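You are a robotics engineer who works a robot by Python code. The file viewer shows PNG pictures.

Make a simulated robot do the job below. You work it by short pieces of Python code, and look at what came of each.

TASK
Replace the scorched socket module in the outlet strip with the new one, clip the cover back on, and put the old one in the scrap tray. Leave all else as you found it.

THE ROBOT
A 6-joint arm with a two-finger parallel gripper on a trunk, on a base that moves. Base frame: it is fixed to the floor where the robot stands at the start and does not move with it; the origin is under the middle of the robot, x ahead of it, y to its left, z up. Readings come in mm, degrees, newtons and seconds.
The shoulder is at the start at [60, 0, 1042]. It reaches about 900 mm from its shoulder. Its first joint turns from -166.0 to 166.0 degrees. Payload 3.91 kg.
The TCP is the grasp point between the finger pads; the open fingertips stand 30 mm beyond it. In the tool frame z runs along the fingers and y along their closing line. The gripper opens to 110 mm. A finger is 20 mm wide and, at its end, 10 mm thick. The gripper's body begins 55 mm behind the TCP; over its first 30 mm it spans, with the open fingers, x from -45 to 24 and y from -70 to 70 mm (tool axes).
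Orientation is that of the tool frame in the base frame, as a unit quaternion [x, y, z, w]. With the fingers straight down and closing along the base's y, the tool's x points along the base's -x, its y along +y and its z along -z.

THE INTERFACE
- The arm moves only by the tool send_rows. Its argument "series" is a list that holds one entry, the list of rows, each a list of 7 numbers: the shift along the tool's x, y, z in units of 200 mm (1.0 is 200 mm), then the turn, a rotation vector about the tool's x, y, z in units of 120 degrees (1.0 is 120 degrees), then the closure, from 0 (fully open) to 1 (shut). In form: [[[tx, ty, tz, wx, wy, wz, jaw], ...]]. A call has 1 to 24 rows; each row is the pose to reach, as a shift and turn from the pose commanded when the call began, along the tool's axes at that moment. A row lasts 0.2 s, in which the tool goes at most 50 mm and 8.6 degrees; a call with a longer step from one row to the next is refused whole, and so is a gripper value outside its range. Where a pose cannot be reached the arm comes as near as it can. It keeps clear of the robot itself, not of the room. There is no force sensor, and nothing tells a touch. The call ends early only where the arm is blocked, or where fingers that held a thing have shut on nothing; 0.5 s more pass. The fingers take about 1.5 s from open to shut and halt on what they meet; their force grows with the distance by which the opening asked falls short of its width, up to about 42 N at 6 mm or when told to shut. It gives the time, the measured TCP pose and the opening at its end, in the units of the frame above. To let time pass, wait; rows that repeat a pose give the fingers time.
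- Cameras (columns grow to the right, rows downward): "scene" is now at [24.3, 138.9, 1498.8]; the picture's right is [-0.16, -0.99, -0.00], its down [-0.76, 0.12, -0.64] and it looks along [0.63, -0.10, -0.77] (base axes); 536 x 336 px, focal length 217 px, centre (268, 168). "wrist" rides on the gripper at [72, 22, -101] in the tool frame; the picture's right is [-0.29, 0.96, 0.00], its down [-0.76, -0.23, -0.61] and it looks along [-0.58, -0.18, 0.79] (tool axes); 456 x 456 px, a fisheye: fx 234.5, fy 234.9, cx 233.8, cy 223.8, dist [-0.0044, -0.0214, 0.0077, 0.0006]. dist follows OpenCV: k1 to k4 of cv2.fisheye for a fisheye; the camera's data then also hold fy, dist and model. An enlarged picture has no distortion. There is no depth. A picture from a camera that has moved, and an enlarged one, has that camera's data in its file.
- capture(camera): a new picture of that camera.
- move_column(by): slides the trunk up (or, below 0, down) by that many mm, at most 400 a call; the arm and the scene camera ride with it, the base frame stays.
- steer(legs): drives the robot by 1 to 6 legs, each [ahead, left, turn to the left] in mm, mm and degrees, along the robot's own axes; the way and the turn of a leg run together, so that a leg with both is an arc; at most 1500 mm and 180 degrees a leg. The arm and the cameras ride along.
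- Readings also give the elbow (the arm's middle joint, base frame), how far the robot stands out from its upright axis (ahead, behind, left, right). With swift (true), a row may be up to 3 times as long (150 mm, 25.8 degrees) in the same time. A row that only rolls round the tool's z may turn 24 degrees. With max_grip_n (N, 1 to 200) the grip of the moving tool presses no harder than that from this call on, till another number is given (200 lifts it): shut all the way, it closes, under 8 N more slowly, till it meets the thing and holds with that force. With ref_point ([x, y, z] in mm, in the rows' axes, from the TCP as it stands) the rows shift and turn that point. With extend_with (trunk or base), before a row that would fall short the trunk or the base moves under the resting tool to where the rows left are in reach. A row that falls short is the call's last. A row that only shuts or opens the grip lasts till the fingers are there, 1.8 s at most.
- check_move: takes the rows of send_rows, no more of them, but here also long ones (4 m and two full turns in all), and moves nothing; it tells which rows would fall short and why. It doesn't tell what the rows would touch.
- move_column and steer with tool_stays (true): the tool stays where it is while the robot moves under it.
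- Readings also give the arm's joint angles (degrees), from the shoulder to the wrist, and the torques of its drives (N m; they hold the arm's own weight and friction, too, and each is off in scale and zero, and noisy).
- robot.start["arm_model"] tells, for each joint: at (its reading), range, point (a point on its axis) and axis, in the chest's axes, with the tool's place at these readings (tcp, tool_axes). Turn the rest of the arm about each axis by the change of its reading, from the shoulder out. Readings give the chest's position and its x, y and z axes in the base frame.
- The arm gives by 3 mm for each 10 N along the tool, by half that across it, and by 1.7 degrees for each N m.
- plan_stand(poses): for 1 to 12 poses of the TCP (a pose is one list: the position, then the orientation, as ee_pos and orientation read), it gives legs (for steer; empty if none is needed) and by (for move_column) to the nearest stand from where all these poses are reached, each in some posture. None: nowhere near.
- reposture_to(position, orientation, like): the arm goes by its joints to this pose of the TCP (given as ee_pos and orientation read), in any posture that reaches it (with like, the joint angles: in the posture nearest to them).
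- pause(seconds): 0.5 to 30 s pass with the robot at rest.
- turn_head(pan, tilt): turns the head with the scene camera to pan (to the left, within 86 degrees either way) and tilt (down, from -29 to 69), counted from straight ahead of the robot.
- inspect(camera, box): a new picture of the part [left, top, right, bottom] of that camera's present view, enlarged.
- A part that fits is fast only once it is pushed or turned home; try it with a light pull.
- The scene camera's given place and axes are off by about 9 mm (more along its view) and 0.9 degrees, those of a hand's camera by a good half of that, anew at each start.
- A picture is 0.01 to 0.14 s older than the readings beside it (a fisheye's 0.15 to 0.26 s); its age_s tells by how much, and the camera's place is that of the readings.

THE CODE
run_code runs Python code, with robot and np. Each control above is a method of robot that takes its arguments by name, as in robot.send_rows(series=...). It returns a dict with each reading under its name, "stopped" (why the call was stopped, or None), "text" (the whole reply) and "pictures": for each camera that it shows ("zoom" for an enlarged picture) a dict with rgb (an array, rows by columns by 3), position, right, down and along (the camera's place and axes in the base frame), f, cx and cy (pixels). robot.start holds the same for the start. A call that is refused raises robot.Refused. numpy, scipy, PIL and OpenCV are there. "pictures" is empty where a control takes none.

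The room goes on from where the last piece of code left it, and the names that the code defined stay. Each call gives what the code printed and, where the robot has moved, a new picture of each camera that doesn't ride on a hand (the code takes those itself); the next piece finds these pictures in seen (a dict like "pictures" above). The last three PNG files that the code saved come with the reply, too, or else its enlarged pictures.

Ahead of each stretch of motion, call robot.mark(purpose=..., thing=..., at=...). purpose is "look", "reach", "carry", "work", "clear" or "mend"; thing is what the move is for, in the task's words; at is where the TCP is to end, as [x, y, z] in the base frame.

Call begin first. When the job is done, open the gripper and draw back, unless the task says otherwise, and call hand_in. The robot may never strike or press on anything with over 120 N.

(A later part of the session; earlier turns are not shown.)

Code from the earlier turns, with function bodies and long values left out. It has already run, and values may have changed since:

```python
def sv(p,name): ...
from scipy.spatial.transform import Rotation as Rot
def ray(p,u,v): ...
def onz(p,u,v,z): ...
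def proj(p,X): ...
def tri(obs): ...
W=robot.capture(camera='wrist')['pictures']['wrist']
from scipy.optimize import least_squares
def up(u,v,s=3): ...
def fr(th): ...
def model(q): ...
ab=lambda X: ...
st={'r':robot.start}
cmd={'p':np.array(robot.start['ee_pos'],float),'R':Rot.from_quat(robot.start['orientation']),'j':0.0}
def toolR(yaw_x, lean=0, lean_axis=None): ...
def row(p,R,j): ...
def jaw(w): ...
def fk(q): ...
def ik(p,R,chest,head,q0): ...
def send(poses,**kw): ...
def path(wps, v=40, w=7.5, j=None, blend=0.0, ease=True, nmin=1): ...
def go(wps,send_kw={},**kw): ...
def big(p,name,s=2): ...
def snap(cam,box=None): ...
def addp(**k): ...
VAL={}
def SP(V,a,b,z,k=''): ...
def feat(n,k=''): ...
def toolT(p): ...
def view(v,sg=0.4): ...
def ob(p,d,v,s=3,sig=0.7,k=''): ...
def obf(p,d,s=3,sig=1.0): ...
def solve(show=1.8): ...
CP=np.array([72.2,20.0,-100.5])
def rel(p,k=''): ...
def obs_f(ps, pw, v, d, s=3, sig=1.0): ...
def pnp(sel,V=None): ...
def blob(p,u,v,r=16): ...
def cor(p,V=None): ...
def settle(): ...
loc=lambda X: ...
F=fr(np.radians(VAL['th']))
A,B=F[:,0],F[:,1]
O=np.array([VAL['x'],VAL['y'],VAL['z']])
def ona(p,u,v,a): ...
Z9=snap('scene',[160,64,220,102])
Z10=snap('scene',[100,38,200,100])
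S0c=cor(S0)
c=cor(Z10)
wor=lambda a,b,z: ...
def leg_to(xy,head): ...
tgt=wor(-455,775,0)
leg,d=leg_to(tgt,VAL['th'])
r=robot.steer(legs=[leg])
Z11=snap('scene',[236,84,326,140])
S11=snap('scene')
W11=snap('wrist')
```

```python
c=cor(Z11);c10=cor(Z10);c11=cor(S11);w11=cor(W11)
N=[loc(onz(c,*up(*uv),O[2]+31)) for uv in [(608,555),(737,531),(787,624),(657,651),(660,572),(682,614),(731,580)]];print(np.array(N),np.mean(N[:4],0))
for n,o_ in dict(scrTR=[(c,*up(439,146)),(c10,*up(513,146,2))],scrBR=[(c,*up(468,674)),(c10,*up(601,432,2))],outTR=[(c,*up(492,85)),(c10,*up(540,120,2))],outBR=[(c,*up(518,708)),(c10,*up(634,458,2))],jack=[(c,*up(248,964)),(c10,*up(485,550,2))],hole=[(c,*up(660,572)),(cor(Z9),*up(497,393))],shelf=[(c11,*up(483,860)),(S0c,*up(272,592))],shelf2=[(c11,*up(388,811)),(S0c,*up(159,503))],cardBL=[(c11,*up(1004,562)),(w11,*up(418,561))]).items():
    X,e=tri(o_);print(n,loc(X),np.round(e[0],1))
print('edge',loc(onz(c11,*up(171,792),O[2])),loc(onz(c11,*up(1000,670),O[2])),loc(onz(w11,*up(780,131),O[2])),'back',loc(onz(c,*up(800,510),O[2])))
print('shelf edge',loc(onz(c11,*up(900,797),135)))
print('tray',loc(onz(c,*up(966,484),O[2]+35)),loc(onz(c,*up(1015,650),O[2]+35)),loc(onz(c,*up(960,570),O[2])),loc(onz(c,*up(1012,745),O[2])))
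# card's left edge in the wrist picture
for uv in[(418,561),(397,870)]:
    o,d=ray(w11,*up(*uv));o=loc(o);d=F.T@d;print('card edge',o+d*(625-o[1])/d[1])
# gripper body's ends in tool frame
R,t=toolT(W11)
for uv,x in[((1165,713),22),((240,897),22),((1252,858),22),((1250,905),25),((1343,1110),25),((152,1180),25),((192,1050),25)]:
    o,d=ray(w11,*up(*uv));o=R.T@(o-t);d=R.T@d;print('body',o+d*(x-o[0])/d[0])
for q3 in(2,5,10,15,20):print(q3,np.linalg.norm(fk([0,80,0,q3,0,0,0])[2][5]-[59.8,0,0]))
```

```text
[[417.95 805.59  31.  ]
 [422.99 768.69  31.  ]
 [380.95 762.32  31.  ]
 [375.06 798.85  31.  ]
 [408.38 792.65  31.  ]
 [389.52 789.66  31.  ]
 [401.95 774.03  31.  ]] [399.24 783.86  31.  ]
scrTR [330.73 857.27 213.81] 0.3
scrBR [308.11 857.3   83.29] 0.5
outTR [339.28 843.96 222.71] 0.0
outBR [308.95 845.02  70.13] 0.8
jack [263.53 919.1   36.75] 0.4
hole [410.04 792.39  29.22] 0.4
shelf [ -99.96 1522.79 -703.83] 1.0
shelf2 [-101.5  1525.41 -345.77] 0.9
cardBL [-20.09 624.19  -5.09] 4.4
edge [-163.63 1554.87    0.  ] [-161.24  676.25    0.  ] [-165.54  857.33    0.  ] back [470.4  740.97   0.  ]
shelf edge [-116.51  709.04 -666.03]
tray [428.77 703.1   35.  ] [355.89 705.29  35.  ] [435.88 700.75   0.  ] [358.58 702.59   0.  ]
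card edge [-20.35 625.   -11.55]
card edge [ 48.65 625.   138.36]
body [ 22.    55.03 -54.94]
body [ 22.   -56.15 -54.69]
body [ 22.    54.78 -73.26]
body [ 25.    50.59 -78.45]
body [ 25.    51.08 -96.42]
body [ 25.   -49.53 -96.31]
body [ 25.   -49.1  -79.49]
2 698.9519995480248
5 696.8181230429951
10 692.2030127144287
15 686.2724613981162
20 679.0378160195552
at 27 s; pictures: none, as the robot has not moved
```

```python
r=st['r'];chest=np.array(r['chest position']);CA=np.array(r['chest axes']).T;head=np.degrees(np.arctan2(CA[1,0],CA[0,0]))
q=np.array(r['joint angles']);t_,R_,P_=fk(q);P_=P_@CA.T+chest;print(loc(CA@t_+chest),[loc(p) for p in P_],head)
yax=fr(np.radians(head-q[0]))[:,1]
def online(p,uv,X,ax):
    o,d=ray(p,*uv);s=np.linalg.lstsq(np.stack([ax,-d],1),o-X,rcond=None)[0];return s[0],np.linalg.norm(X+ax*s[0]-o-d*s[1])
for uv in[(1060,467),(1060,292),(1075,635),(1140,156),(1590,122)]:print('wrist',online(c,up(*uv),P_[5],yax))
for uv in[(1156,393),(1172,263),(1260,148),(1600,125)]:print('elbow',online(c11,up(*uv),P_[3],yax))
def handR(yaw,lean):
    # fingers lean forward along strip-frame azimuth yaw; camera on the near side
    R=toolR(VAL['th']+yaw+180);return R*Rot.from_rotvec([0,-np.radians(lean),0])
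print(F.T@handR(8.5,30).as_matrix())
for da in(0,25,45):
  for ln in(20,24,28,32,36):
    R=handR(8.5,ln);p=wor(399,784,24)-R.apply([0,0,24]);qq,e,PP=ik(p,R,chest+A*da,head,[0,80,0,20,0,50,0])
    R=handR(-10,ln);p=wor(370,650,30)-R.apply([0,0,24]);q2,e2,P2=ik(p,R,chest+A*da,head,[0,80,0,20,0,50,0])
    print(da,ln,'mod',qq.round(),round(e,1),loc(PP[5]).round(),'| tray',q2.round(),round(e2,1),loc(P2[3]).round(),loc(P2[4]).round(),loc(P2[5]).round())
```

```text
[-69.19 787.94 208.88] [array([-408.29,  797.41,   75.55]), array([-408.23,  797.51,  241.25]), array([-381.61,  796.82,  347.14]), array([-348.66,  795.99,  601.59]), array([-268.79,  793.65,  523.65]), array([-68.42, 787.69, 413.88]), array([-68.69, 787.77, 343.88])] -18.96583598546359
wrist (np.float64(37.61995464562487), np.float64(2.225964245391709))
wrist (np.float64(36.89491901467579), np.float64(17.85116187596345))
wrist (np.float64(36.84516605365964), np.float64(22.04917367723853))
wrist (np.float64(27.04608684246474), np.float64(32.459044040996886))
wrist (np.float64(-27.193691732128123), np.float64(32.63622542935216))
elbow (np.float64(50.2435581577474), np.float64(2.7011475215224054))
elbow (np.float64(49.246763912040365), np.float64(24.283142336821065))
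elbow (np.float64(38.239088547859936), np.float64(44.39739962154265))
elbow (np.float64(-32.60845188655814), np.float64(44.82933239883254))
[[-0.86 -0.15  0.49]
 [-0.13  0.99  0.07]
 [-0.5   0.   -0.87]]
0 20 mod [  2.  90.   0.   2.   4.  64. -11.] 22.7 [290. 774. 233.] | tray [11. 89.  0.  2.  0. 67. -1.] 10.8 [-51. 729. 278.] [ 54. 709. 246.] [278. 666. 242.]
0 24 mod [  2.  90.   0.   2.   5.  62. -12.] 12.3 [290. 771. 230.] | tray [11. 89.  0.  2.  0. 65. -1.] 0.1 [-51. 729. 276.] [ 54. 709. 244.] [278. 666. 239.]
0 28 mod [  3.  90.   0.   2.   6.  60. -13.] 2.1 [290. 768. 226.] | tray [11. 83.  0. 16.  1. 53. -1.] 0.0 [-57. 730. 315.] [ 43. 711. 269.] [264. 669. 232.]
0 32 mod [  3.  86.   0.  13.   8.  50. -14.] 0.0 [279. 766. 218.] | tray [11. 80.  0. 25.  1. 44. -1.] 0.0 [-62. 731. 336.] [ 33. 713. 281.] [251. 671. 224.]
0 36 mod [  3.  82.   0.  22.  10.  41. -17.] 0.0 [266. 764. 209.] | tray [11. 77.  0. 31.  1. 35. -1.] 0.0 [-66. 732. 351.] [ 25. 714. 288.] [237. 673. 215.]
25 20 mod [  2.  89.   0.   2.   4.  68. -11.] 4.6 [315. 773. 238.] | tray [12. 84.  0. 13.  0. 64. -1.] 0.0 [-32. 728. 311.] [ 70. 708. 270.] [293. 664. 245.]
25 24 mod [  3.  85.   0.  11.   5.  60. -12.] 0.0 [307. 770. 233.] | tray [12. 79.  0. 23.  1. 54. -1.] 0.0 [-38. 729. 339.] [ 59. 710. 287.] [278. 666. 239.]
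25 28 mod [  3.  81.   0.  21.   7.  50. -14.] 0.0 [293. 768. 226.] | tray [12. 76.  0. 30.  1. 45. -2.] 0.0 [-43. 730. 357.] [ 49. 711. 297.] [264. 669. 232.]
25 32 mod [  3.  78.   0.  29.   9.  42. -16.] 0.0 [279. 766. 218.] | tray [12. 74.  0. 36.  1. 38. -2.] 0.0 [-48. 731. 370.] [ 41. 713. 304.] [251. 671. 224.]
25 36 mod [  3.  76.   0.  35.  12.  34. -19.] 0.0 [266. 764. 209.] | tray [12. 73.  0. 41.  2. 30. -2.] 0.0 [-52. 731. 379.] [ 33. 714. 308.] [237. 673. 215.]
45 20 mod [  2.  83.   0.  16.   4.  62. -12.] 0.0 [322. 772. 239.] | tray [12. 77.  0. 25.  1. 57. -2.] 0.0 [-21. 728. 350.] [ 75. 708. 296.] [293. 664. 245.]
45 24 mod [  3.  79.   0.  25.   6.  53. -13.] 0.0 [307. 770. 233.] | tray [12. 75.  0. 33.  1. 49. -2.] 0.0 [-27. 729. 367.] [ 64. 710. 307.] [278. 666. 239.]
45 28 mod [  3.  76.   0.  32.   7.  45. -15.] 0.0 [293. 768. 226.] | tray [12. 72.  0. 39.  1. 41. -2.] 0.0 [-33. 730. 381.] [ 55. 712. 314.] [264. 669. 232.]
45 32 mod [  3.  74.   0.  38.  10.  37. -18.] 0.0 [279. 766. 218.] | tray [12. 71.  0. 44.  2. 34. -3.] 0.0 [-37. 730. 391.] [ 47. 713. 319.] [251. 671. 224.]
45 36 mod [  3.  73.   0.  42.  14.  30. -21.] 0.0 [266. 764. 209.] | tray [12. 69.  0. 48.  2. 26. -3.] 0.0 [-40. 731. 398.] [ 39. 714. 322.] [237. 673. 215.]
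at 27 s; pictures: none, as the robot has not moved
```

```python
print(loc(tri([(c,*up(972,481)),(cor(Z9),*up(942,377))])[0]))
H=Rot.from_euler('z',head,degrees=True)
cmd['p']=H.apply(cmd['p'])+[chest[0]-0.4,chest[1],0];cmd['R']=H*cmd['R'];print(loc(cmd['p']))
Rt=handR(-4,29);Pt=wor(368,650,3.5)-Rt.apply([22.1,0,47]);print(loc(Pt))
ps=path([(wor(170,755,165),handR(-2,20)),(Pt+F@[-18,2,58],Rt)],v=42,blend=2.5)
print(robot.check_move(series=[[row(*p) for p in ps]+[row(Pt,Rt,1)]])['text'])
robot.mark(purpose='carry',thing='scorched socket module',at=Pt.tolist())
send(ps)
W12=snap('wrist');big(W12,'a.png',3)
S12=snap('scene',[250,85,340,145]);big(S12,'b.png',3)
```

```text
[438.48 698.83  27.21]
[-68.37 789.06 208.97]
[364.55 650.24  55.32]
every row is in reach
t 29.9 pos [1208.9, 376.1, 913.0] err [ 1.3  0.4 -1.4] dR [0.08, 0.15, 0.07] w 36.8 stop None 
  q [12.2, 74.0, 0.0, 24.3, 4.8, 53.0, -9.9] tau [-0.24, -27.93, -0.09, -7.19, 0.18, -0.69, -0.07]
at 30 s; pictures: scene, a.png, b.png
```

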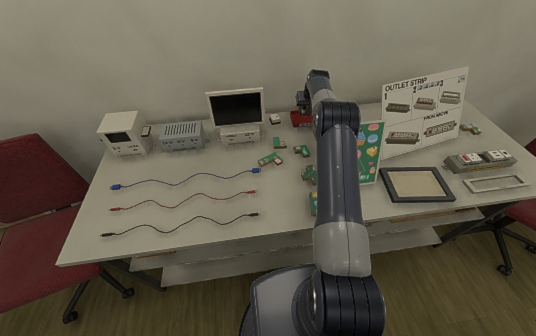

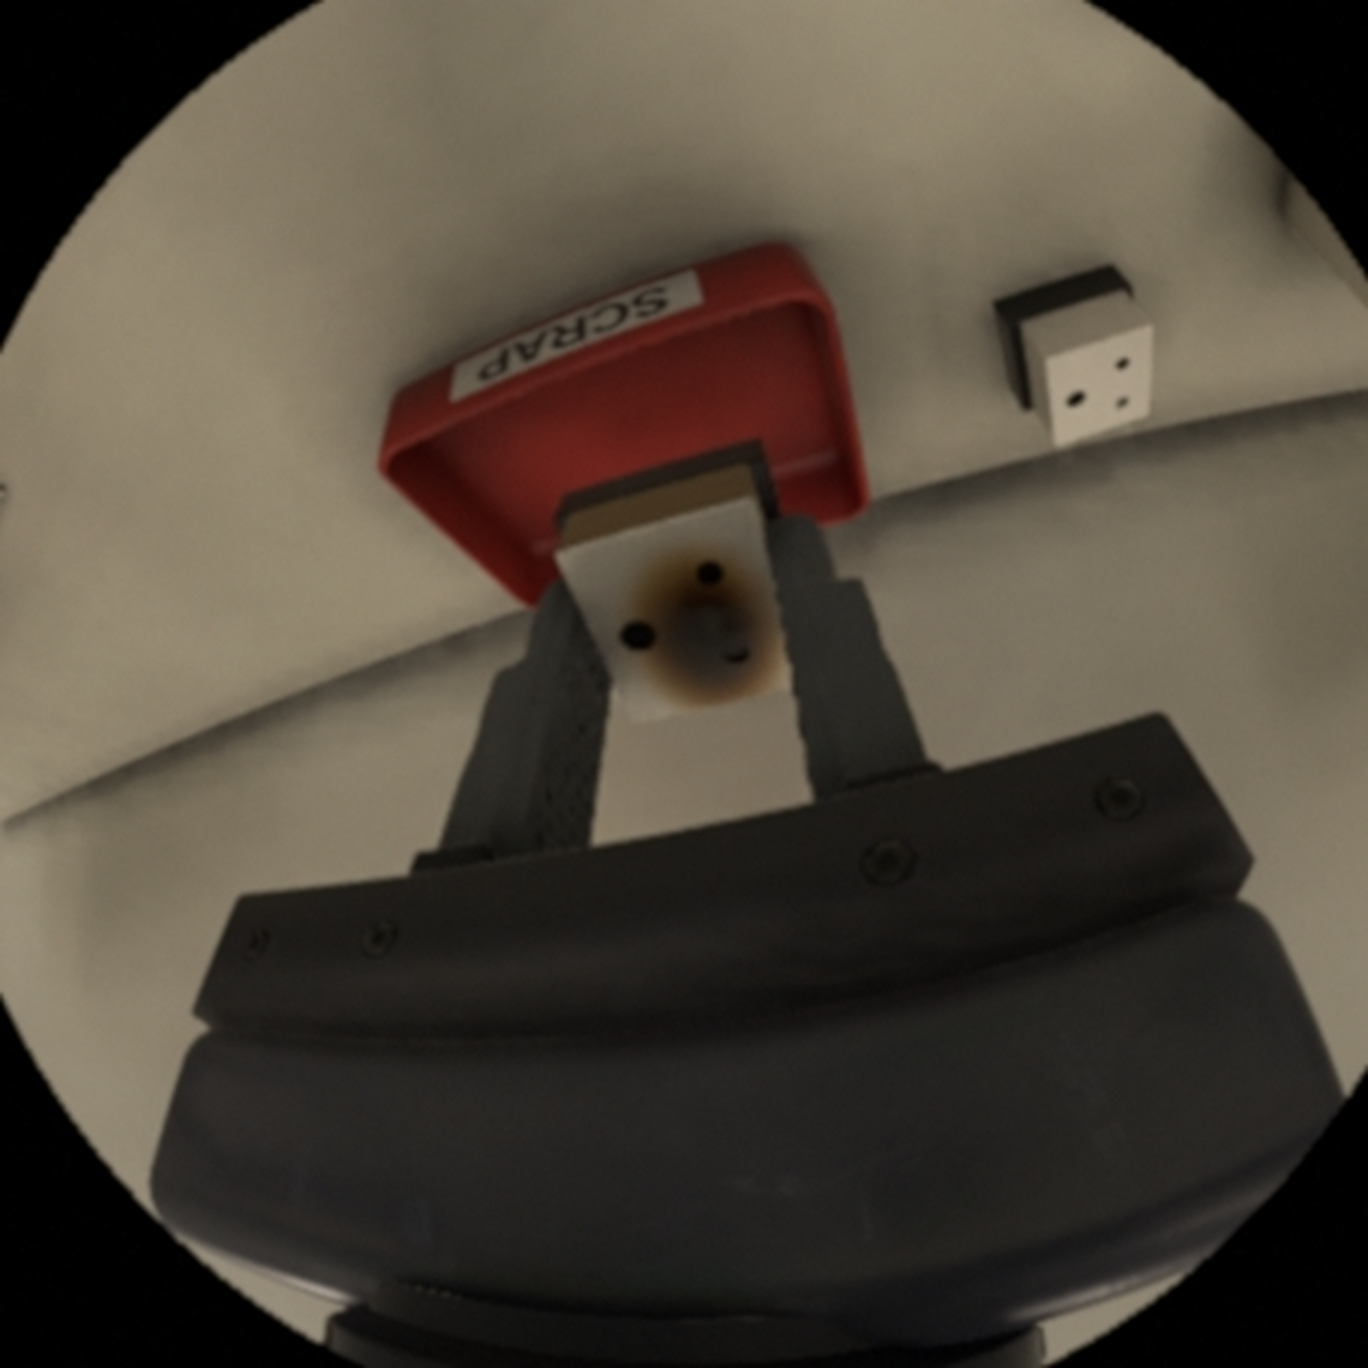

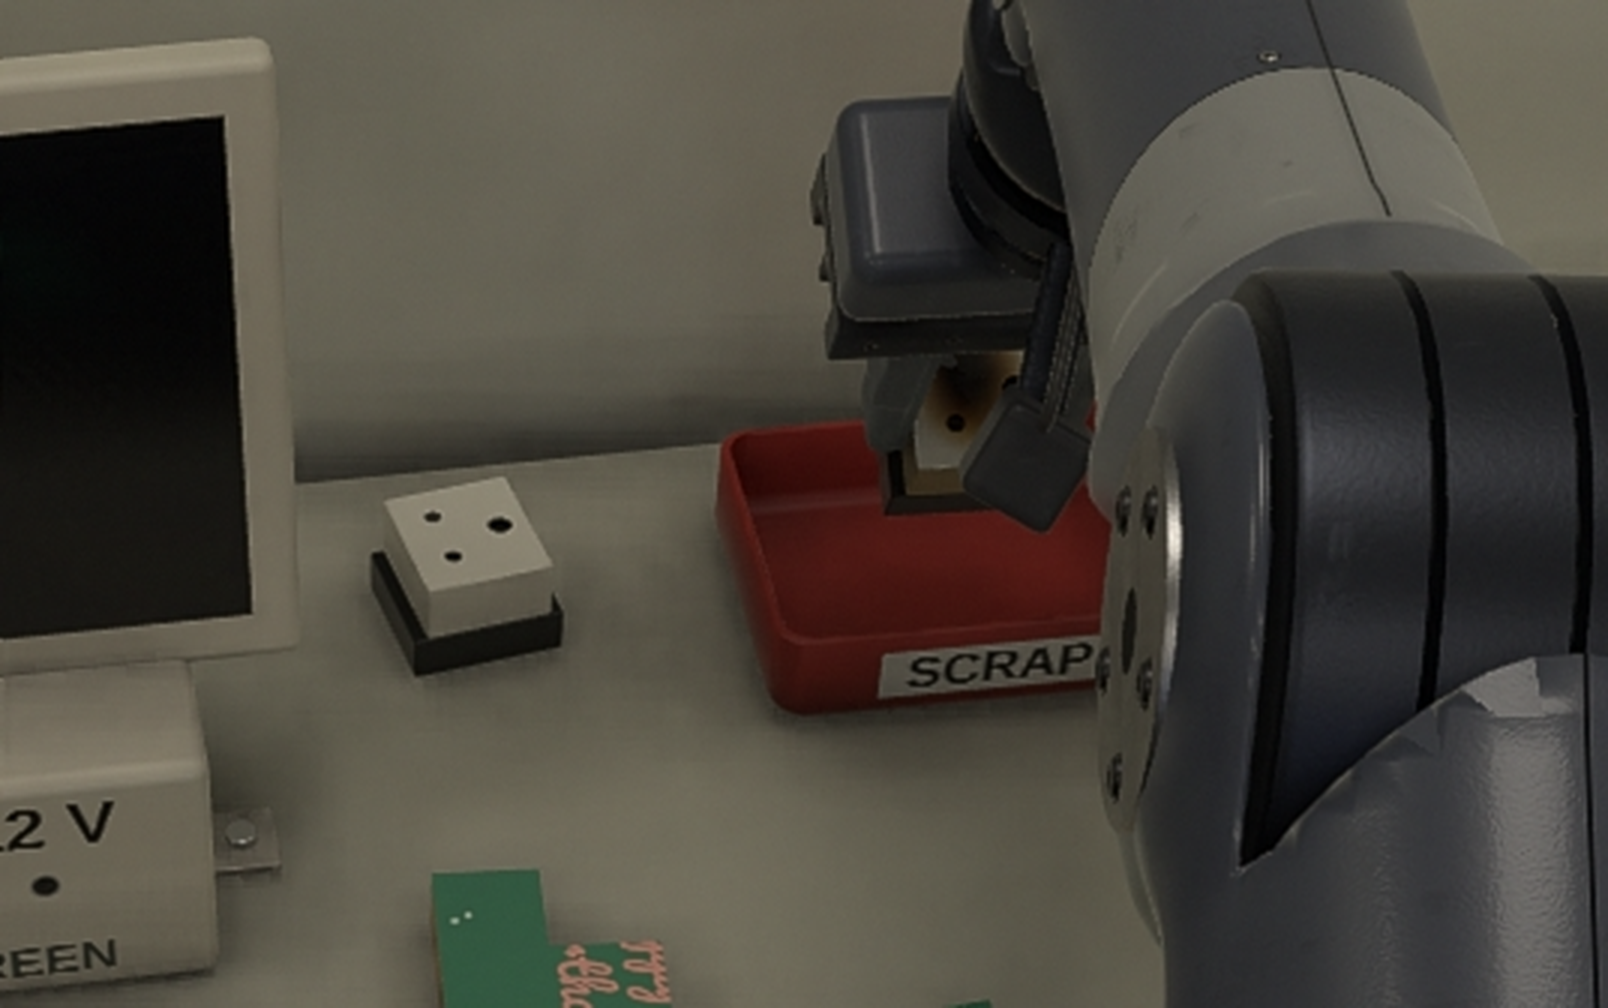

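```python
w=cor(W12);c=cor(S12)
for uv in[(820,298),(381,462),(868,505),(600,365)]:print('rim',loc(onz(w,*up(*uv),O[2]+28)))
print('rim scene',loc(onz(c,*up(950,627),O[2]+28)),loc(onz(c,*up(800,426),O[2]+28)),'foot',loc(onz(c,*up(950,700),O[2])),loc(onz(w,*up(600,294),O[2])))
for a_,b_ in[((1076,398),(499,524)),((1122,363),(453,556)),((1122,402),(433,517))]:
    X,e=tri([(w,*up(*a_)),(c,*up(*b_))]);print(loc(X),e[0],loc(onz(w,*up(*a_),O[2]+31)))
W12z=snap('wrist',[310,70,410,170]);big(W12z,'a.png',2)
```

```text
rim [347.84 698.61  28.  ]
rim [344.62 577.73  28.  ]
rim [436.95 698.58  28.  ]
rim [345.67 643.89  28.  ]
rim scene [340.48 655.18  28.  ] [438.04 676.46  28.  ] foot [341.52 651.44   0.  ] [343.89 646.24   0.  ]
[409.75 772.83  26.17] 0.9495985976444281 [405.26 770.15  31.  ]
[397.69 788.52  25.96] 1.0688850374227412 [393.5  785.32  31.  ]
[416.   791.39  26.49] 1.2265602636935016 [412.15 788.54  31.  ]
at 30 s; pictures: a.png
```

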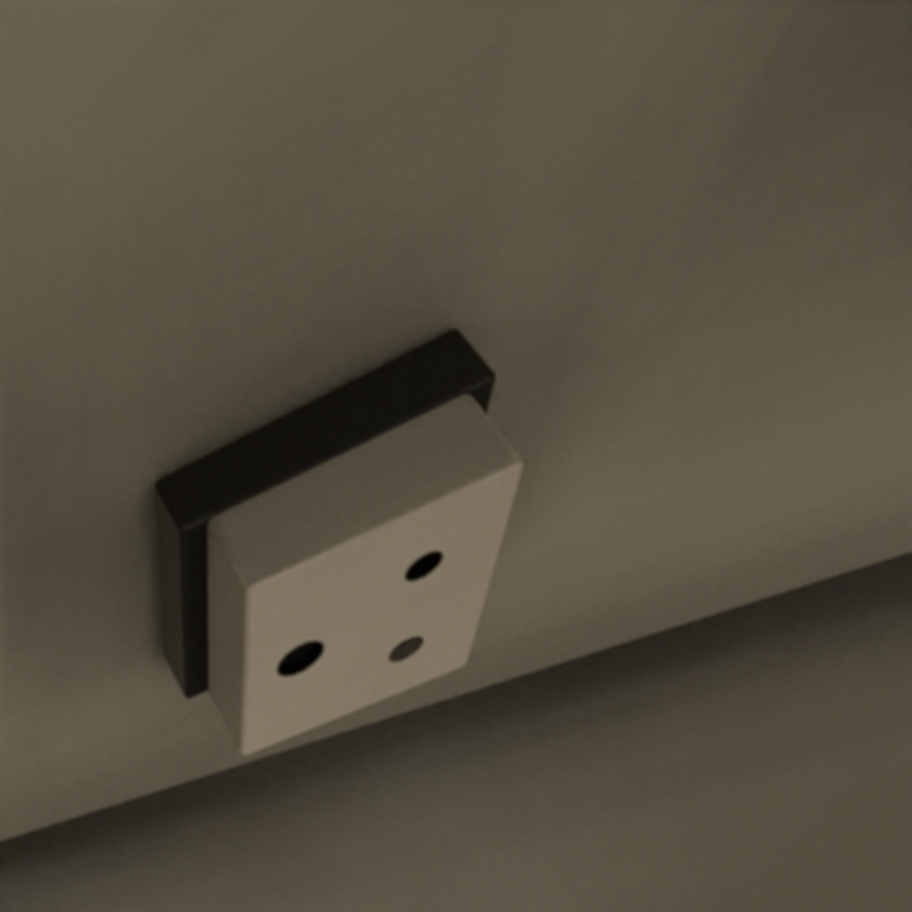

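```python
Pt=Pt+[0,0,1.0]
robot.mark(purpose='carry',thing='scorched socket module',at=Pt.tolist())
ps=path([(Pt+[0,0,30],Rt),(Pt+[0,0,2],Rt)],v=18,blend=0.8)
send(ps+[(Pt,Rt,1.0)])
robot.mark(purpose='clear',thing='scorched socket module',at=Pt.tolist())
send([(Pt,Rt,jaw(58))])
W13=snap('wrist');big(W13,'a.png',2)
S13=snap('scene',[250,85,340,145]);big(S13,'b.png',2)
```

```text
t 31.6 pos [1224.1, 366.5, 855.2] err [ 0.2 -1.4 -2.2] dR [0.08, 0.15, 0.07] w 36.8 stop None 
  q [12.2, 83.9, 0.0, 13.8, 4.8, 53.6, -9.8] tau [-0.03, -27.72, 0.03, -8.0, -0.02, -0.51, 0.03]
t 32.1 pos [1224.4, 366.7, 855.4] err [ 0.5 -1.2 -2. ] dR [0.08, 0.15, 0.07] w 57.7 stop None 
  q [12.2, 84.0, 0.0, 13.6, 4.7, 53.7, -9.7] tau [-0.03, -27.57, -0.24, -7.04, 0.04, -0.55, -0.16]
at 32 s; pictures: scene, a.png, b.png
```

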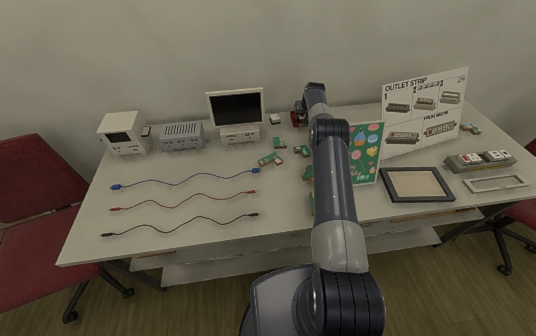

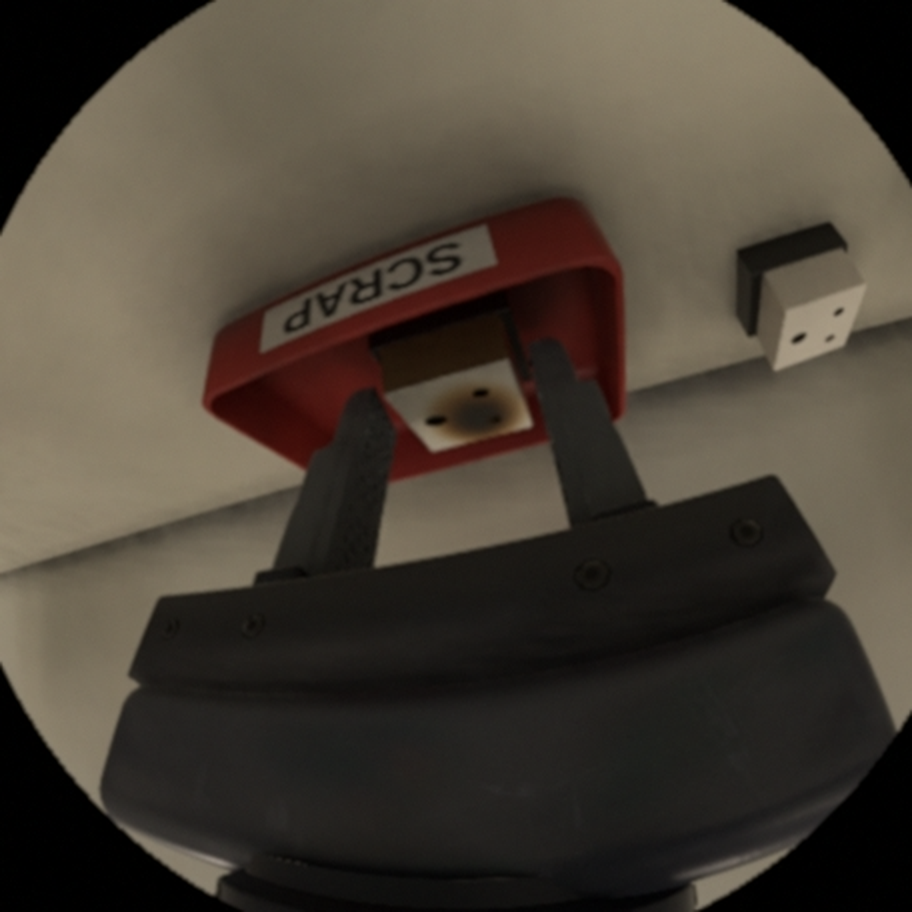

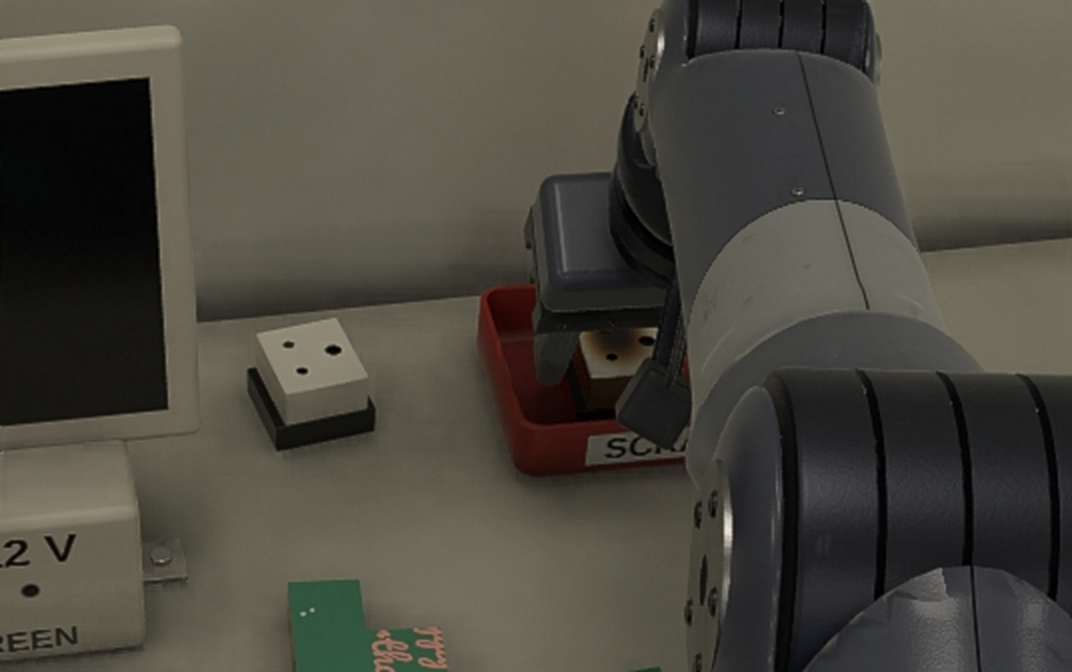

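```python
# module model: x toward the earth hole, y to its left, z up, origin at the top face's middle
MW,ML=18.6,21.75
MOD={'e':(10.28,0,0),'l':(-7.04,9.47,0),'r':(-7.04,-9.47,0),'BL':(MW,ML,0),'BR':(MW,-ML,0),'FL':(-MW,ML,0),'FR':(-MW,-ML,0),
     'bBR':(22.8,-ML,-31),'bFR':(-22.8,-ML,-31),'bFL':(-22.8,ML,-31),'bBL':(22.8,ML,-31)}
def fitmod(obs,x0,flat=True):
    def T(x): return (Rot.from_rotvec(np.radians([x[4],x[5],0])) if not flat else Rot.identity())*Rot.from_euler('z',x[3],degrees=True)
    def f(x):
        return np.concatenate([proj(p,wor(*(T(x).apply(MOD[n])+x[:3])))[0]-up(*uv,s) for p,s,d in obs for n,uv in d.items()])
    s=least_squares(f,list(x0)+([] if flat else [0,0]));print('module',s.x,'rms',s.fun.std(),'sd',np.sqrt(np.diag(np.linalg.inv(s.jac.T@s.jac)))*s.fun.std());return s.x
m=fitmod([(cor(W13),2,{'e':(798,338),'r':(839,312),'l':(830,338),'BR':(787,309),'FR':(865,283),'BL':(776,370),'FL':(845,346),'bBR':(737,252),'bFR':(830,222)})],[400,784,31,-82])
m2=fitmod([(cor(W12z),2,{'e':(300,658),'r':(424,566),'l':(406,649),'BR':(247,588),'FR':(523,462),'BL':(244,756),'FL':(466,664),'bBR':(155,485),'bFR':(456,328)})],[400,784,31,-82])
Rn=handR(8.7,33)
Pn=wor(401,782,20.5)-Rn.apply([0,0,30])+F@[3,0.5,0]
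Pn0=Pn+F@[-22,-8,36]
ps=path([(Pt+F@[-18,0,42],Rt),(Pn0,Rn)],v=28,blend=0.7)
ps=[(p,R,jaw(58) if i<2 else jaw(62)) for i,(p,R,j) in enumerate(ps)]
print([loc(p+R.apply([10,0,30])) for p,R,_ in ps])
print(robot.check_move(series=[[row(*p) for p in ps]+[row(Pn,Rn,jaw(62))]])['text'],ik(Pn,Rn,chest,head,[0,80,0,20,0,50,0])[:2])
```

```text
module [405.43 786.2   29.39 -80.2 ] rms 0.5581711875560914 sd [0.91 0.69 0.56 0.47]
module [408.09 782.43  28.22 -80.34] rms 0.8647024605694901 sd [0.54 0.36 0.49 0.23]
[array([366.15, 649.84,  35.01]), array([358.01, 650.26,  54.1 ]), array([354.87, 663.07,  64.94]), array([359.14, 688.83,  62.1 ]), array([363.71, 715.18,  58.64]), array([368.27, 741.56,  55.19]), array([371.9 , 762.67,  52.43]), array([373.71, 773.23,  51.05])]
every row is in reach (array([  3.2 ,  85.07,   0.  ,  14.42,   8.42,  48.36, -15.35]), np.float64(1.0691121153007658e-12))
at 32 s; pictures: scene
```

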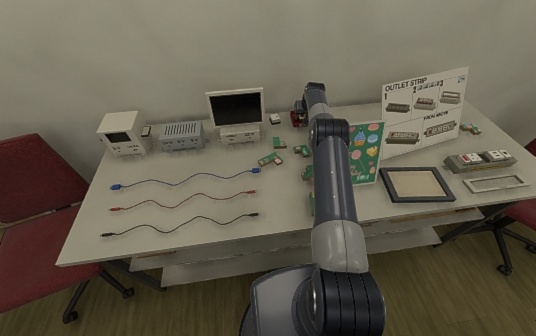

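```python
Rn=handR(9.3,33.5)
Pn=wor(404,784.5,20.5)-Rn.apply([0,0,30])+F@[3,0.5,0]
Pn0=Pn+F@[-20,-7,32]
ps=path([(Pt+F@[-18,0,42],Rt),(Pn0,Rn)],v=28,blend=0.7)
ps=[(p,R,jaw(58) if i<2 else jaw(62)) for i,(p,R,j) in enumerate(ps)]
robot.mark(purpose='reach',thing='new socket module',at=Pn.tolist())
send(ps);settle()
W14=snap('wrist',[160,90,310,240]);big(W14,'a.png',3)
S14=snap('scene',[236,80,326,140]);big(S14,'b.png',3)
print(loc(toolT(W14)[1]),loc(cmd['p']))
```

```text
t 34.1 pos [1272.1, 483.4, 877.0] err [ 1.1 -0.6 -1.5] dR [0.08, 0.23, -0.18] w 61.8 stop None 
  q [3.8, 76.9, 0.0, 25.9, 10.0, 45.0, -17.8] tau [-0.18, -27.34, 0.12, -6.97, 0.15, -0.51, -0.15]
  settled t 34.6 [1271.9, 483.3, 877.1] err [ 0.9 -0.7 -1.4] w 61.8 tau [0.0, -27.45, -0.07, -6.98, 0.12, -0.56, -0.11]
[373.19 777.01  75.48] [370.66 775.32  77.52]
at 35 s; pictures: scene, a.png, b.png
```

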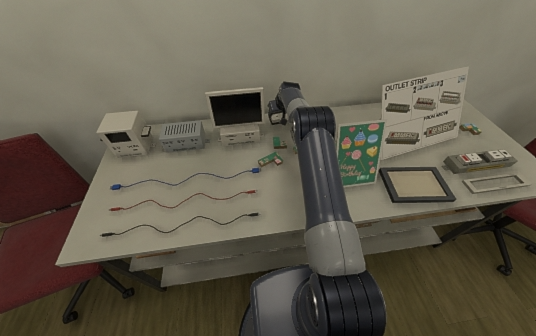

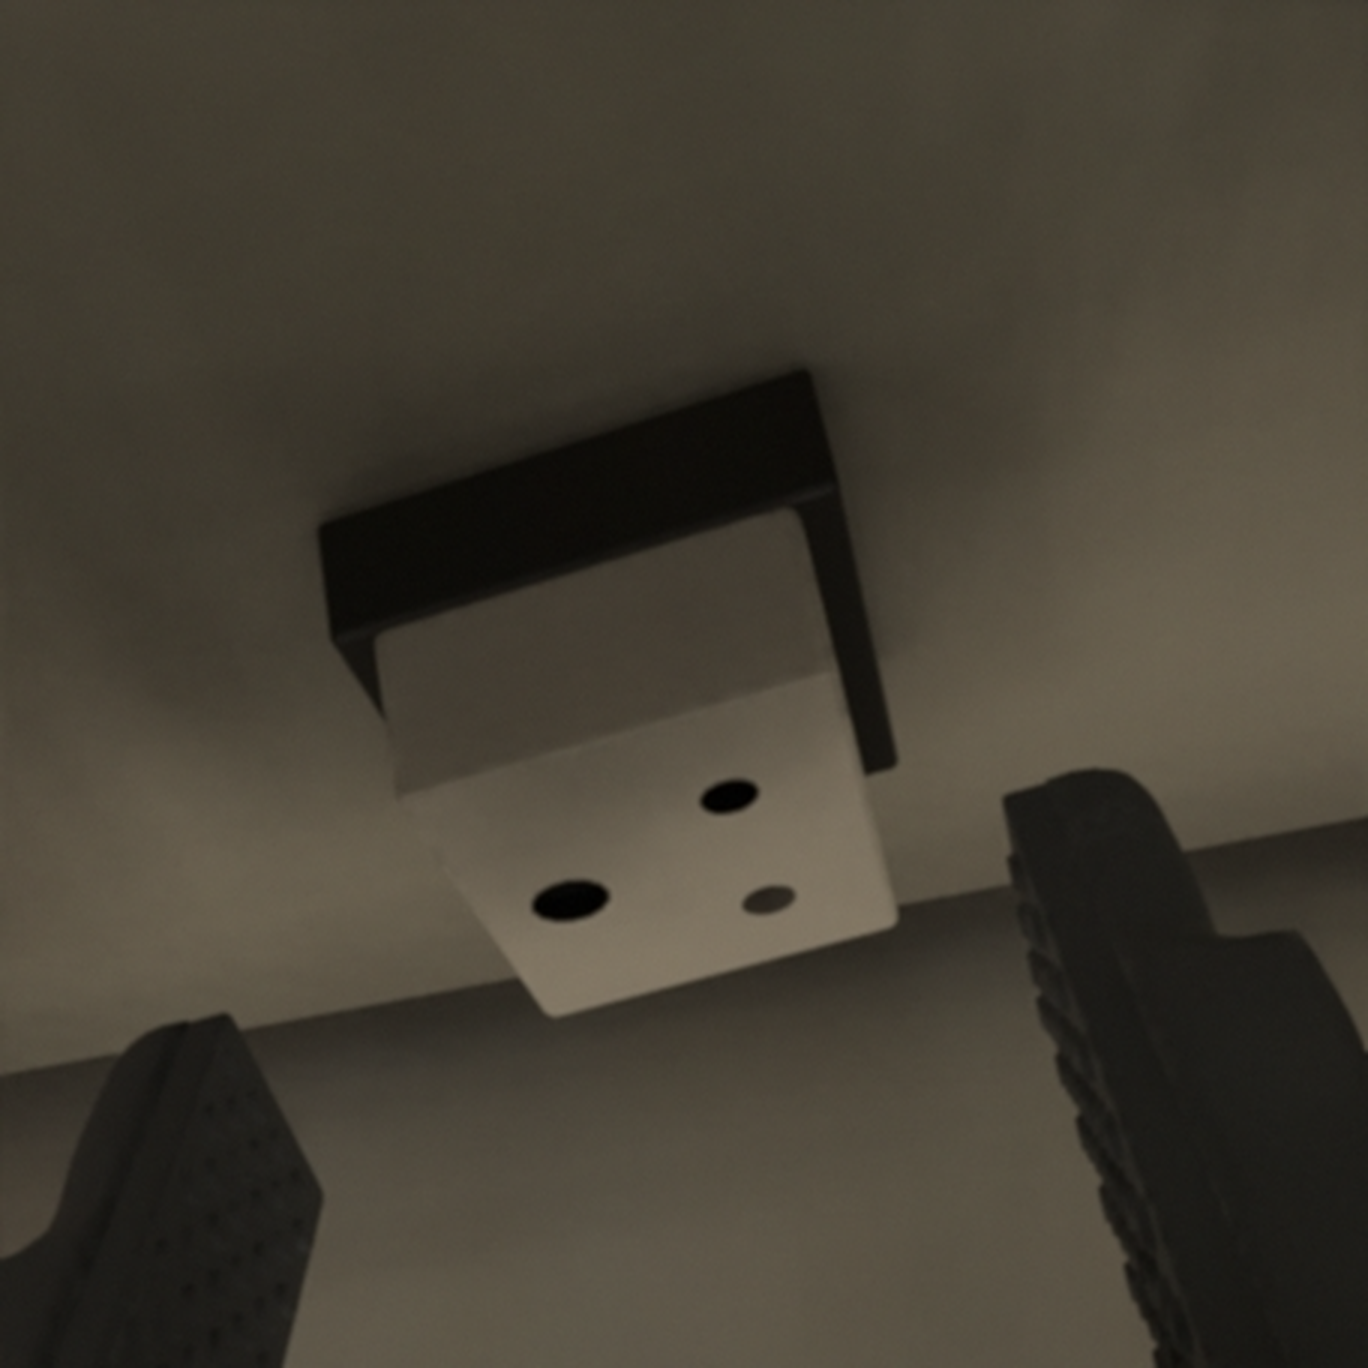

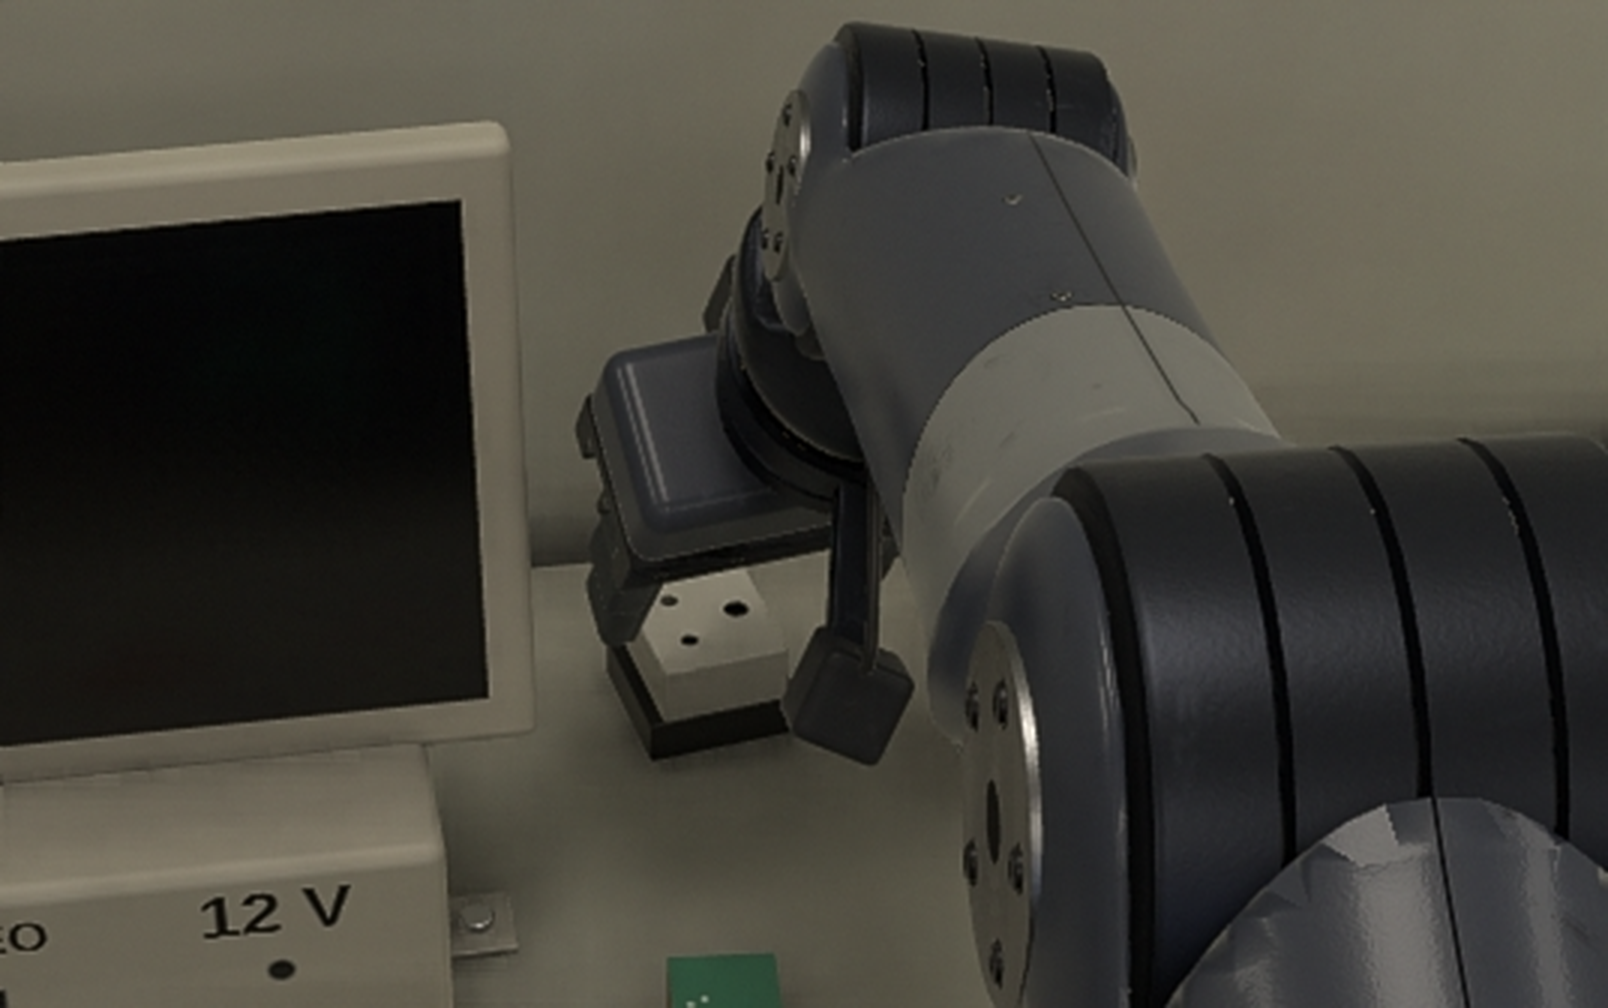

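```python
d14={'e':(570.5,900.5),'r':(729,796.5),'l':(768.5,899.5),'BR':(394,798),'FR':(837,670),'BL':(551,1019),'FL':(899,921),'bBR':(317,526),'bFR':(807,367)}
m=fitmod([(cor(W14),3,d14)],[400,784,31,-82])
m_=fitmod([(cor(W14),3,{k:v for k,v in d14.items() if k[0]!='b'})],[400,784,31,-82])
Rm=Rot.from_euler('z',m_[3],degrees=True)
for uv in[(317,526),(807,367),(334,641),(836,485)]:
    o,d=ray(cor(W14),*up(*uv));o=Rm.inv().apply(loc(o)-m_[:3]);d=Rm.inv().apply(F.T@d);print(o+d*(-ML-o[1])/d[1])
R,t=toolT(W14);print('tips',loc(t+R@[0,0,29.8]),(proj(cor(W14),[t+R@[9.57,31.5,29.75],t+R@[9.57,-31.5,29.75],t+R@[-9.57,-31.5,29.75]])+.5)*3-.5)
print(F.T@R, np.degrees((Rot.from_matrix(R)*Rn.inv()).as_rotvec())@F)
```

```text
module [404.08 785.36  29.27 -80.59] rms 0.9023689730918438 sd [0.45 0.09 0.33 0.24]
module [402.23 785.3   30.35 -80.67] rms 0.6623639454968889 sd [0.53 0.07 0.34 0.21]
[ 22.29 -21.75 -30.  ]
[-22.21 -21.75 -30.03]
[ 22.11 -21.75 -17.42]
[-22.08 -21.75 -17.34]
tips [389.26 779.76  50.53] [[1001.61  797.29]
 [ 229.92 1011.82]
 [ 324.54 1194.86]]
[[-0.83 -0.16  0.54]
 [-0.14  0.99  0.09]
 [-0.55  0.   -0.84]] [0.11 0.36 0.15]
at 35 s; pictures: none, as the robot has not moved
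```

```python
for k in('bBR','bFR','bFL','bBL'):MOD[k]=(np.sign(MOD[k][0])*22.3,MOD[k][1],-30)
Pn=cmd['p']+F@[17.5,6.2,-29.9]
ps=path([(Pn,Rn)],v=16)
print(robot.check_move(series=[[row(*p) for p in ps]])['text'])
robot.mark(purpose='reach',thing='new socket module',at=Pn.tolist())
send(ps+[(Pn,Rn,cmd['j']),(Pn,Rn,1.0)])
W15=snap('wrist',[150,110,300,260]);big(W15,'a.png',3)
S15=snap('scene',[236,80,326,140]);big(S15,'b.png',2)
R,t=toolT(W15);print('tips',loc(t+R@[0,0,29.8]))
```

```text
every row is in reach
t 36.9 pos [1289.2, 484.2, 846.5] err [-0.3  0.2 -2.1] dR [-0.06, 0.24, -0.1] w 36.8 stop None 
  q [3.1, 84.3, 0.0, 15.8, 9.1, 47.6, -16.3] tau [-0.28, -27.69, -0.13, -6.89, 0.16, -0.62, -0.14]
tips [405.61 785.43  21.82]
at 37 s; pictures: scene, a.png, b.png
```

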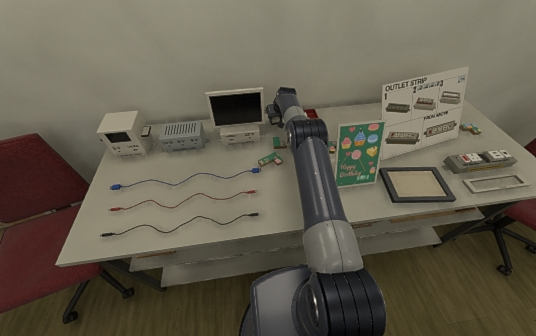

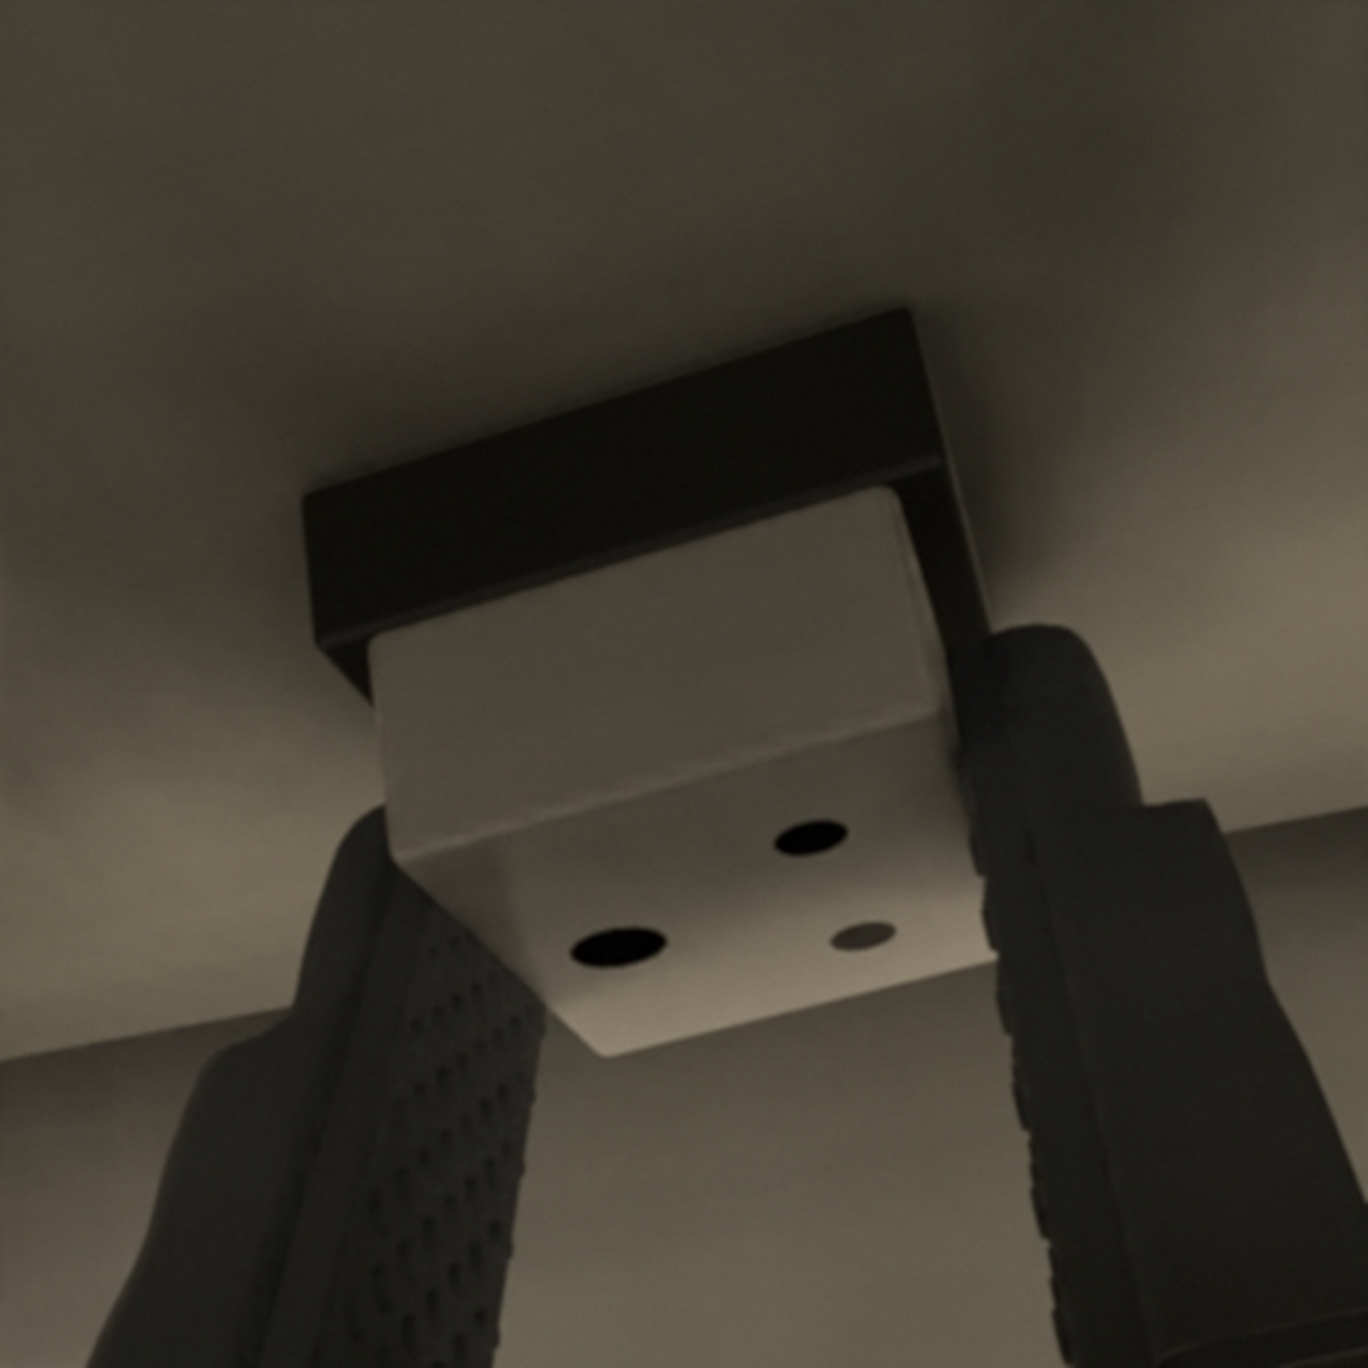

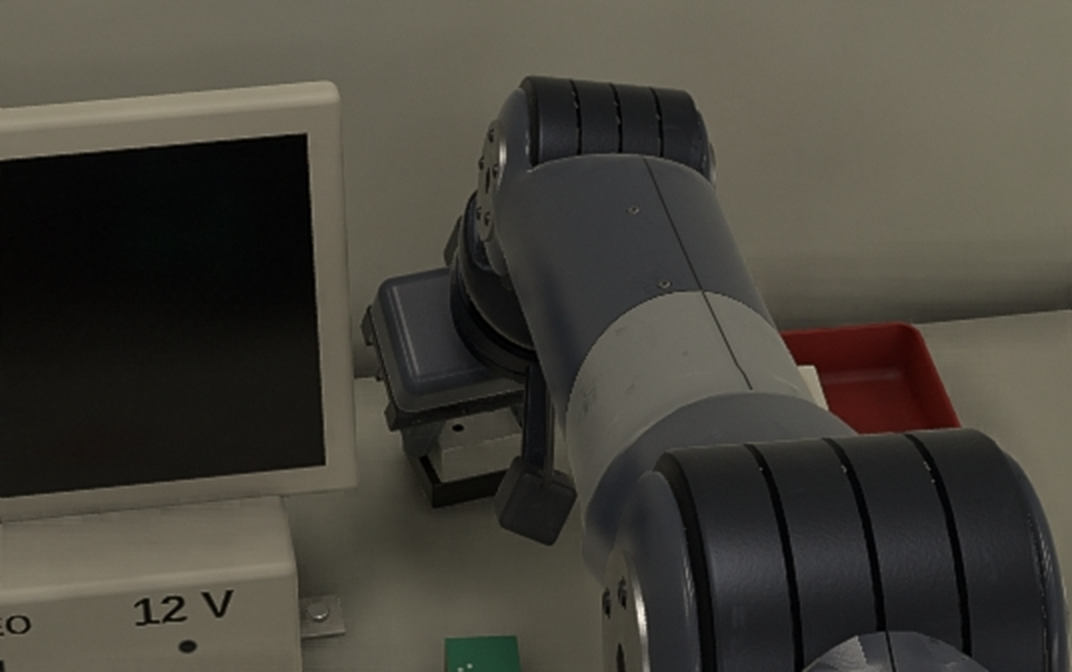

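```python
d15={'e':(619,947),'r':(811,837.5),'l':(863,936.5),'BR':(391,861),'FR':(942,707),'BL':(603,1058),'bBR':(301,497),'bFR':(909,305)}
m=fitmod([(cor(W15),3,d15)],[400,784,31,-82])
print('chair wheels',[loc(onz(cor(W),*uv,30)) for uv in[(215,130),(178,80)]])
Rc=handR(90,33.5);Pk=wor(-85,800,205)
ps=path([(Pn+F@[-4,-3,22],Rn),(wor(300,762,125),Rn),(wor(120,775,185),handR(35,33.5)),(Pk,Rc)],v=44,w=8,blend=1.2)
qq=st['r']['joint angles']
for p,R,j in ps:
    qq,e,PP=ik(p,R,chest,head,qq);print(loc(p).round(),qq.round(),round(e,1),'wrist',loc(PP[5]).round(),'cam',loc(p+R.apply(CP)).round())
print(robot.check_move(series=[[row(*p) for p in ps]])['text'])
for bb in(0,-60):
  for z in(200,100,66):print(ik(wor(0,-8,z),Rc,wor(-560,bb,241),head,qq)[:2])
```

```text
module [401.27 785.11  31.2  -80.25] rms 0.5399782422461389 sd [0.21 0.05 0.12 0.14]
chair wheels [array([ -60.57, -381.75, -771.03]), array([-315.82, -560.11, -771.03])]
[385. 779.  64.] [  3.  82.   0.  18.   9.  48. -17.] 0.0 wrist [273. 761. 235.] cam [267. 780. 108.]
[360. 774.  85.] [  4.  74.   0.  31.  11.  43. -19.] 0.0 wrist [249. 756. 256.] cam [243. 775. 129.]
[325. 767. 108.] [  5.  65.   0.  45.  12.  38. -21.] 0.0 wrist [213. 749. 279.] cam [207. 768. 152.]
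[287. 765. 127.] [  6.  58.   0.  56.  16.  35. -27.] 0.0 wrist [176. 743. 298.] cam [170. 762. 171.]
[248. 766. 142.] [  7.  51.   0.  66.  23.  34. -39.] 0.0 wrist [139. 733. 313.] cam [131. 752. 186.]
[207. 769. 156.] [  8.  45.   0.  74.  30.  35. -51.] 0.0 wrist [103. 725. 327.] cam [ 93. 743. 200.]
[166. 772. 170.] [ 10.  40.   0.  81.  35.  36. -62.] 0.0 wrist [ 67. 718. 340.] cam [ 55. 734. 213.]
[129. 775. 180.] [ 11.  35.   0.  87.  38.  39. -72.] 0.0 wrist [ 35. 711. 351.] cam [ 22. 726. 224.]
[ 95. 778. 187.] [ 13.  32.   0.  92.  41.  44. -81.] 0.0 wrist [ 11. 703. 358.] cam [ -4. 716. 231.]
[ 66. 782. 190.] [ 15.  29.   0.  95.  42.  48. -90.] 0.0 wrist [ -7. 696. 361.] cam [-24. 707. 234.]
[ 37. 785. 193.] [ 16.  27.   0.  97.  42.  53. -98.] 0.0 wrist [-24. 690. 364.] cam [-42. 699. 237.]
[  8. 789. 196.] [  17.   25.    0.  100.   41.   57. -105.] 0.0 wrist [-40. 686. 367.] cam [-59. 692. 240.]
[-21. 792. 199.] [  18.   23.    0.  102.   39.   62. -112.] 0.0 wrist [-54. 684. 370.] cam [-74. 688. 243.]
[-50. 796. 202.] [  19.   21.    0.  105.   37.   66. -118.] 0.0 wrist [-68. 684. 373.] cam [-89. 685. 246.]
[-73. 799. 204.] [  19.   19.    0.  106.   35.   69. -123.] 0.0 wrist [-79. 686. 375.] cam [-100.  684.  248.]
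[-85. 800. 205.] [  19.   18.    0.  107.   34.   70. -125.] 0.0 wrist [-85. 687. 376.] cam [-105.  684.  249.]
every row is in reach
(array([  14.01,   41.59,    0.  ,   72.1 ,   33.32,   77.56, -114.33]), np.float64(4.657224938176992e-13))
(array([  14.  ,   50.7 ,    0.  ,   75.83,   35.66,   66.96, -121.95]), np.float64(1.4768977523059477e-12))
(array([  14.  ,   54.39,    0.  ,   76.03,   36.71,   63.82, -124.47]), np.float64(9.672999131626281e-12))
(array([   7.37,   40.1 ,    0.  ,   74.68,   34.9 ,   73.26, -109.78]), np.float64(2.878122282495557e-13))
(array([   7.36,   49.44,    0.  ,   78.39,   38.05,   62.75, -118.14]), np.float64(9.45258563465252e-13))
(array([   7.36,   53.21,    0.  ,   78.6 ,   39.42,   59.65, -120.97]), np.float64(8.10390280935268e-12))
at 37 s; pictures: scene
```

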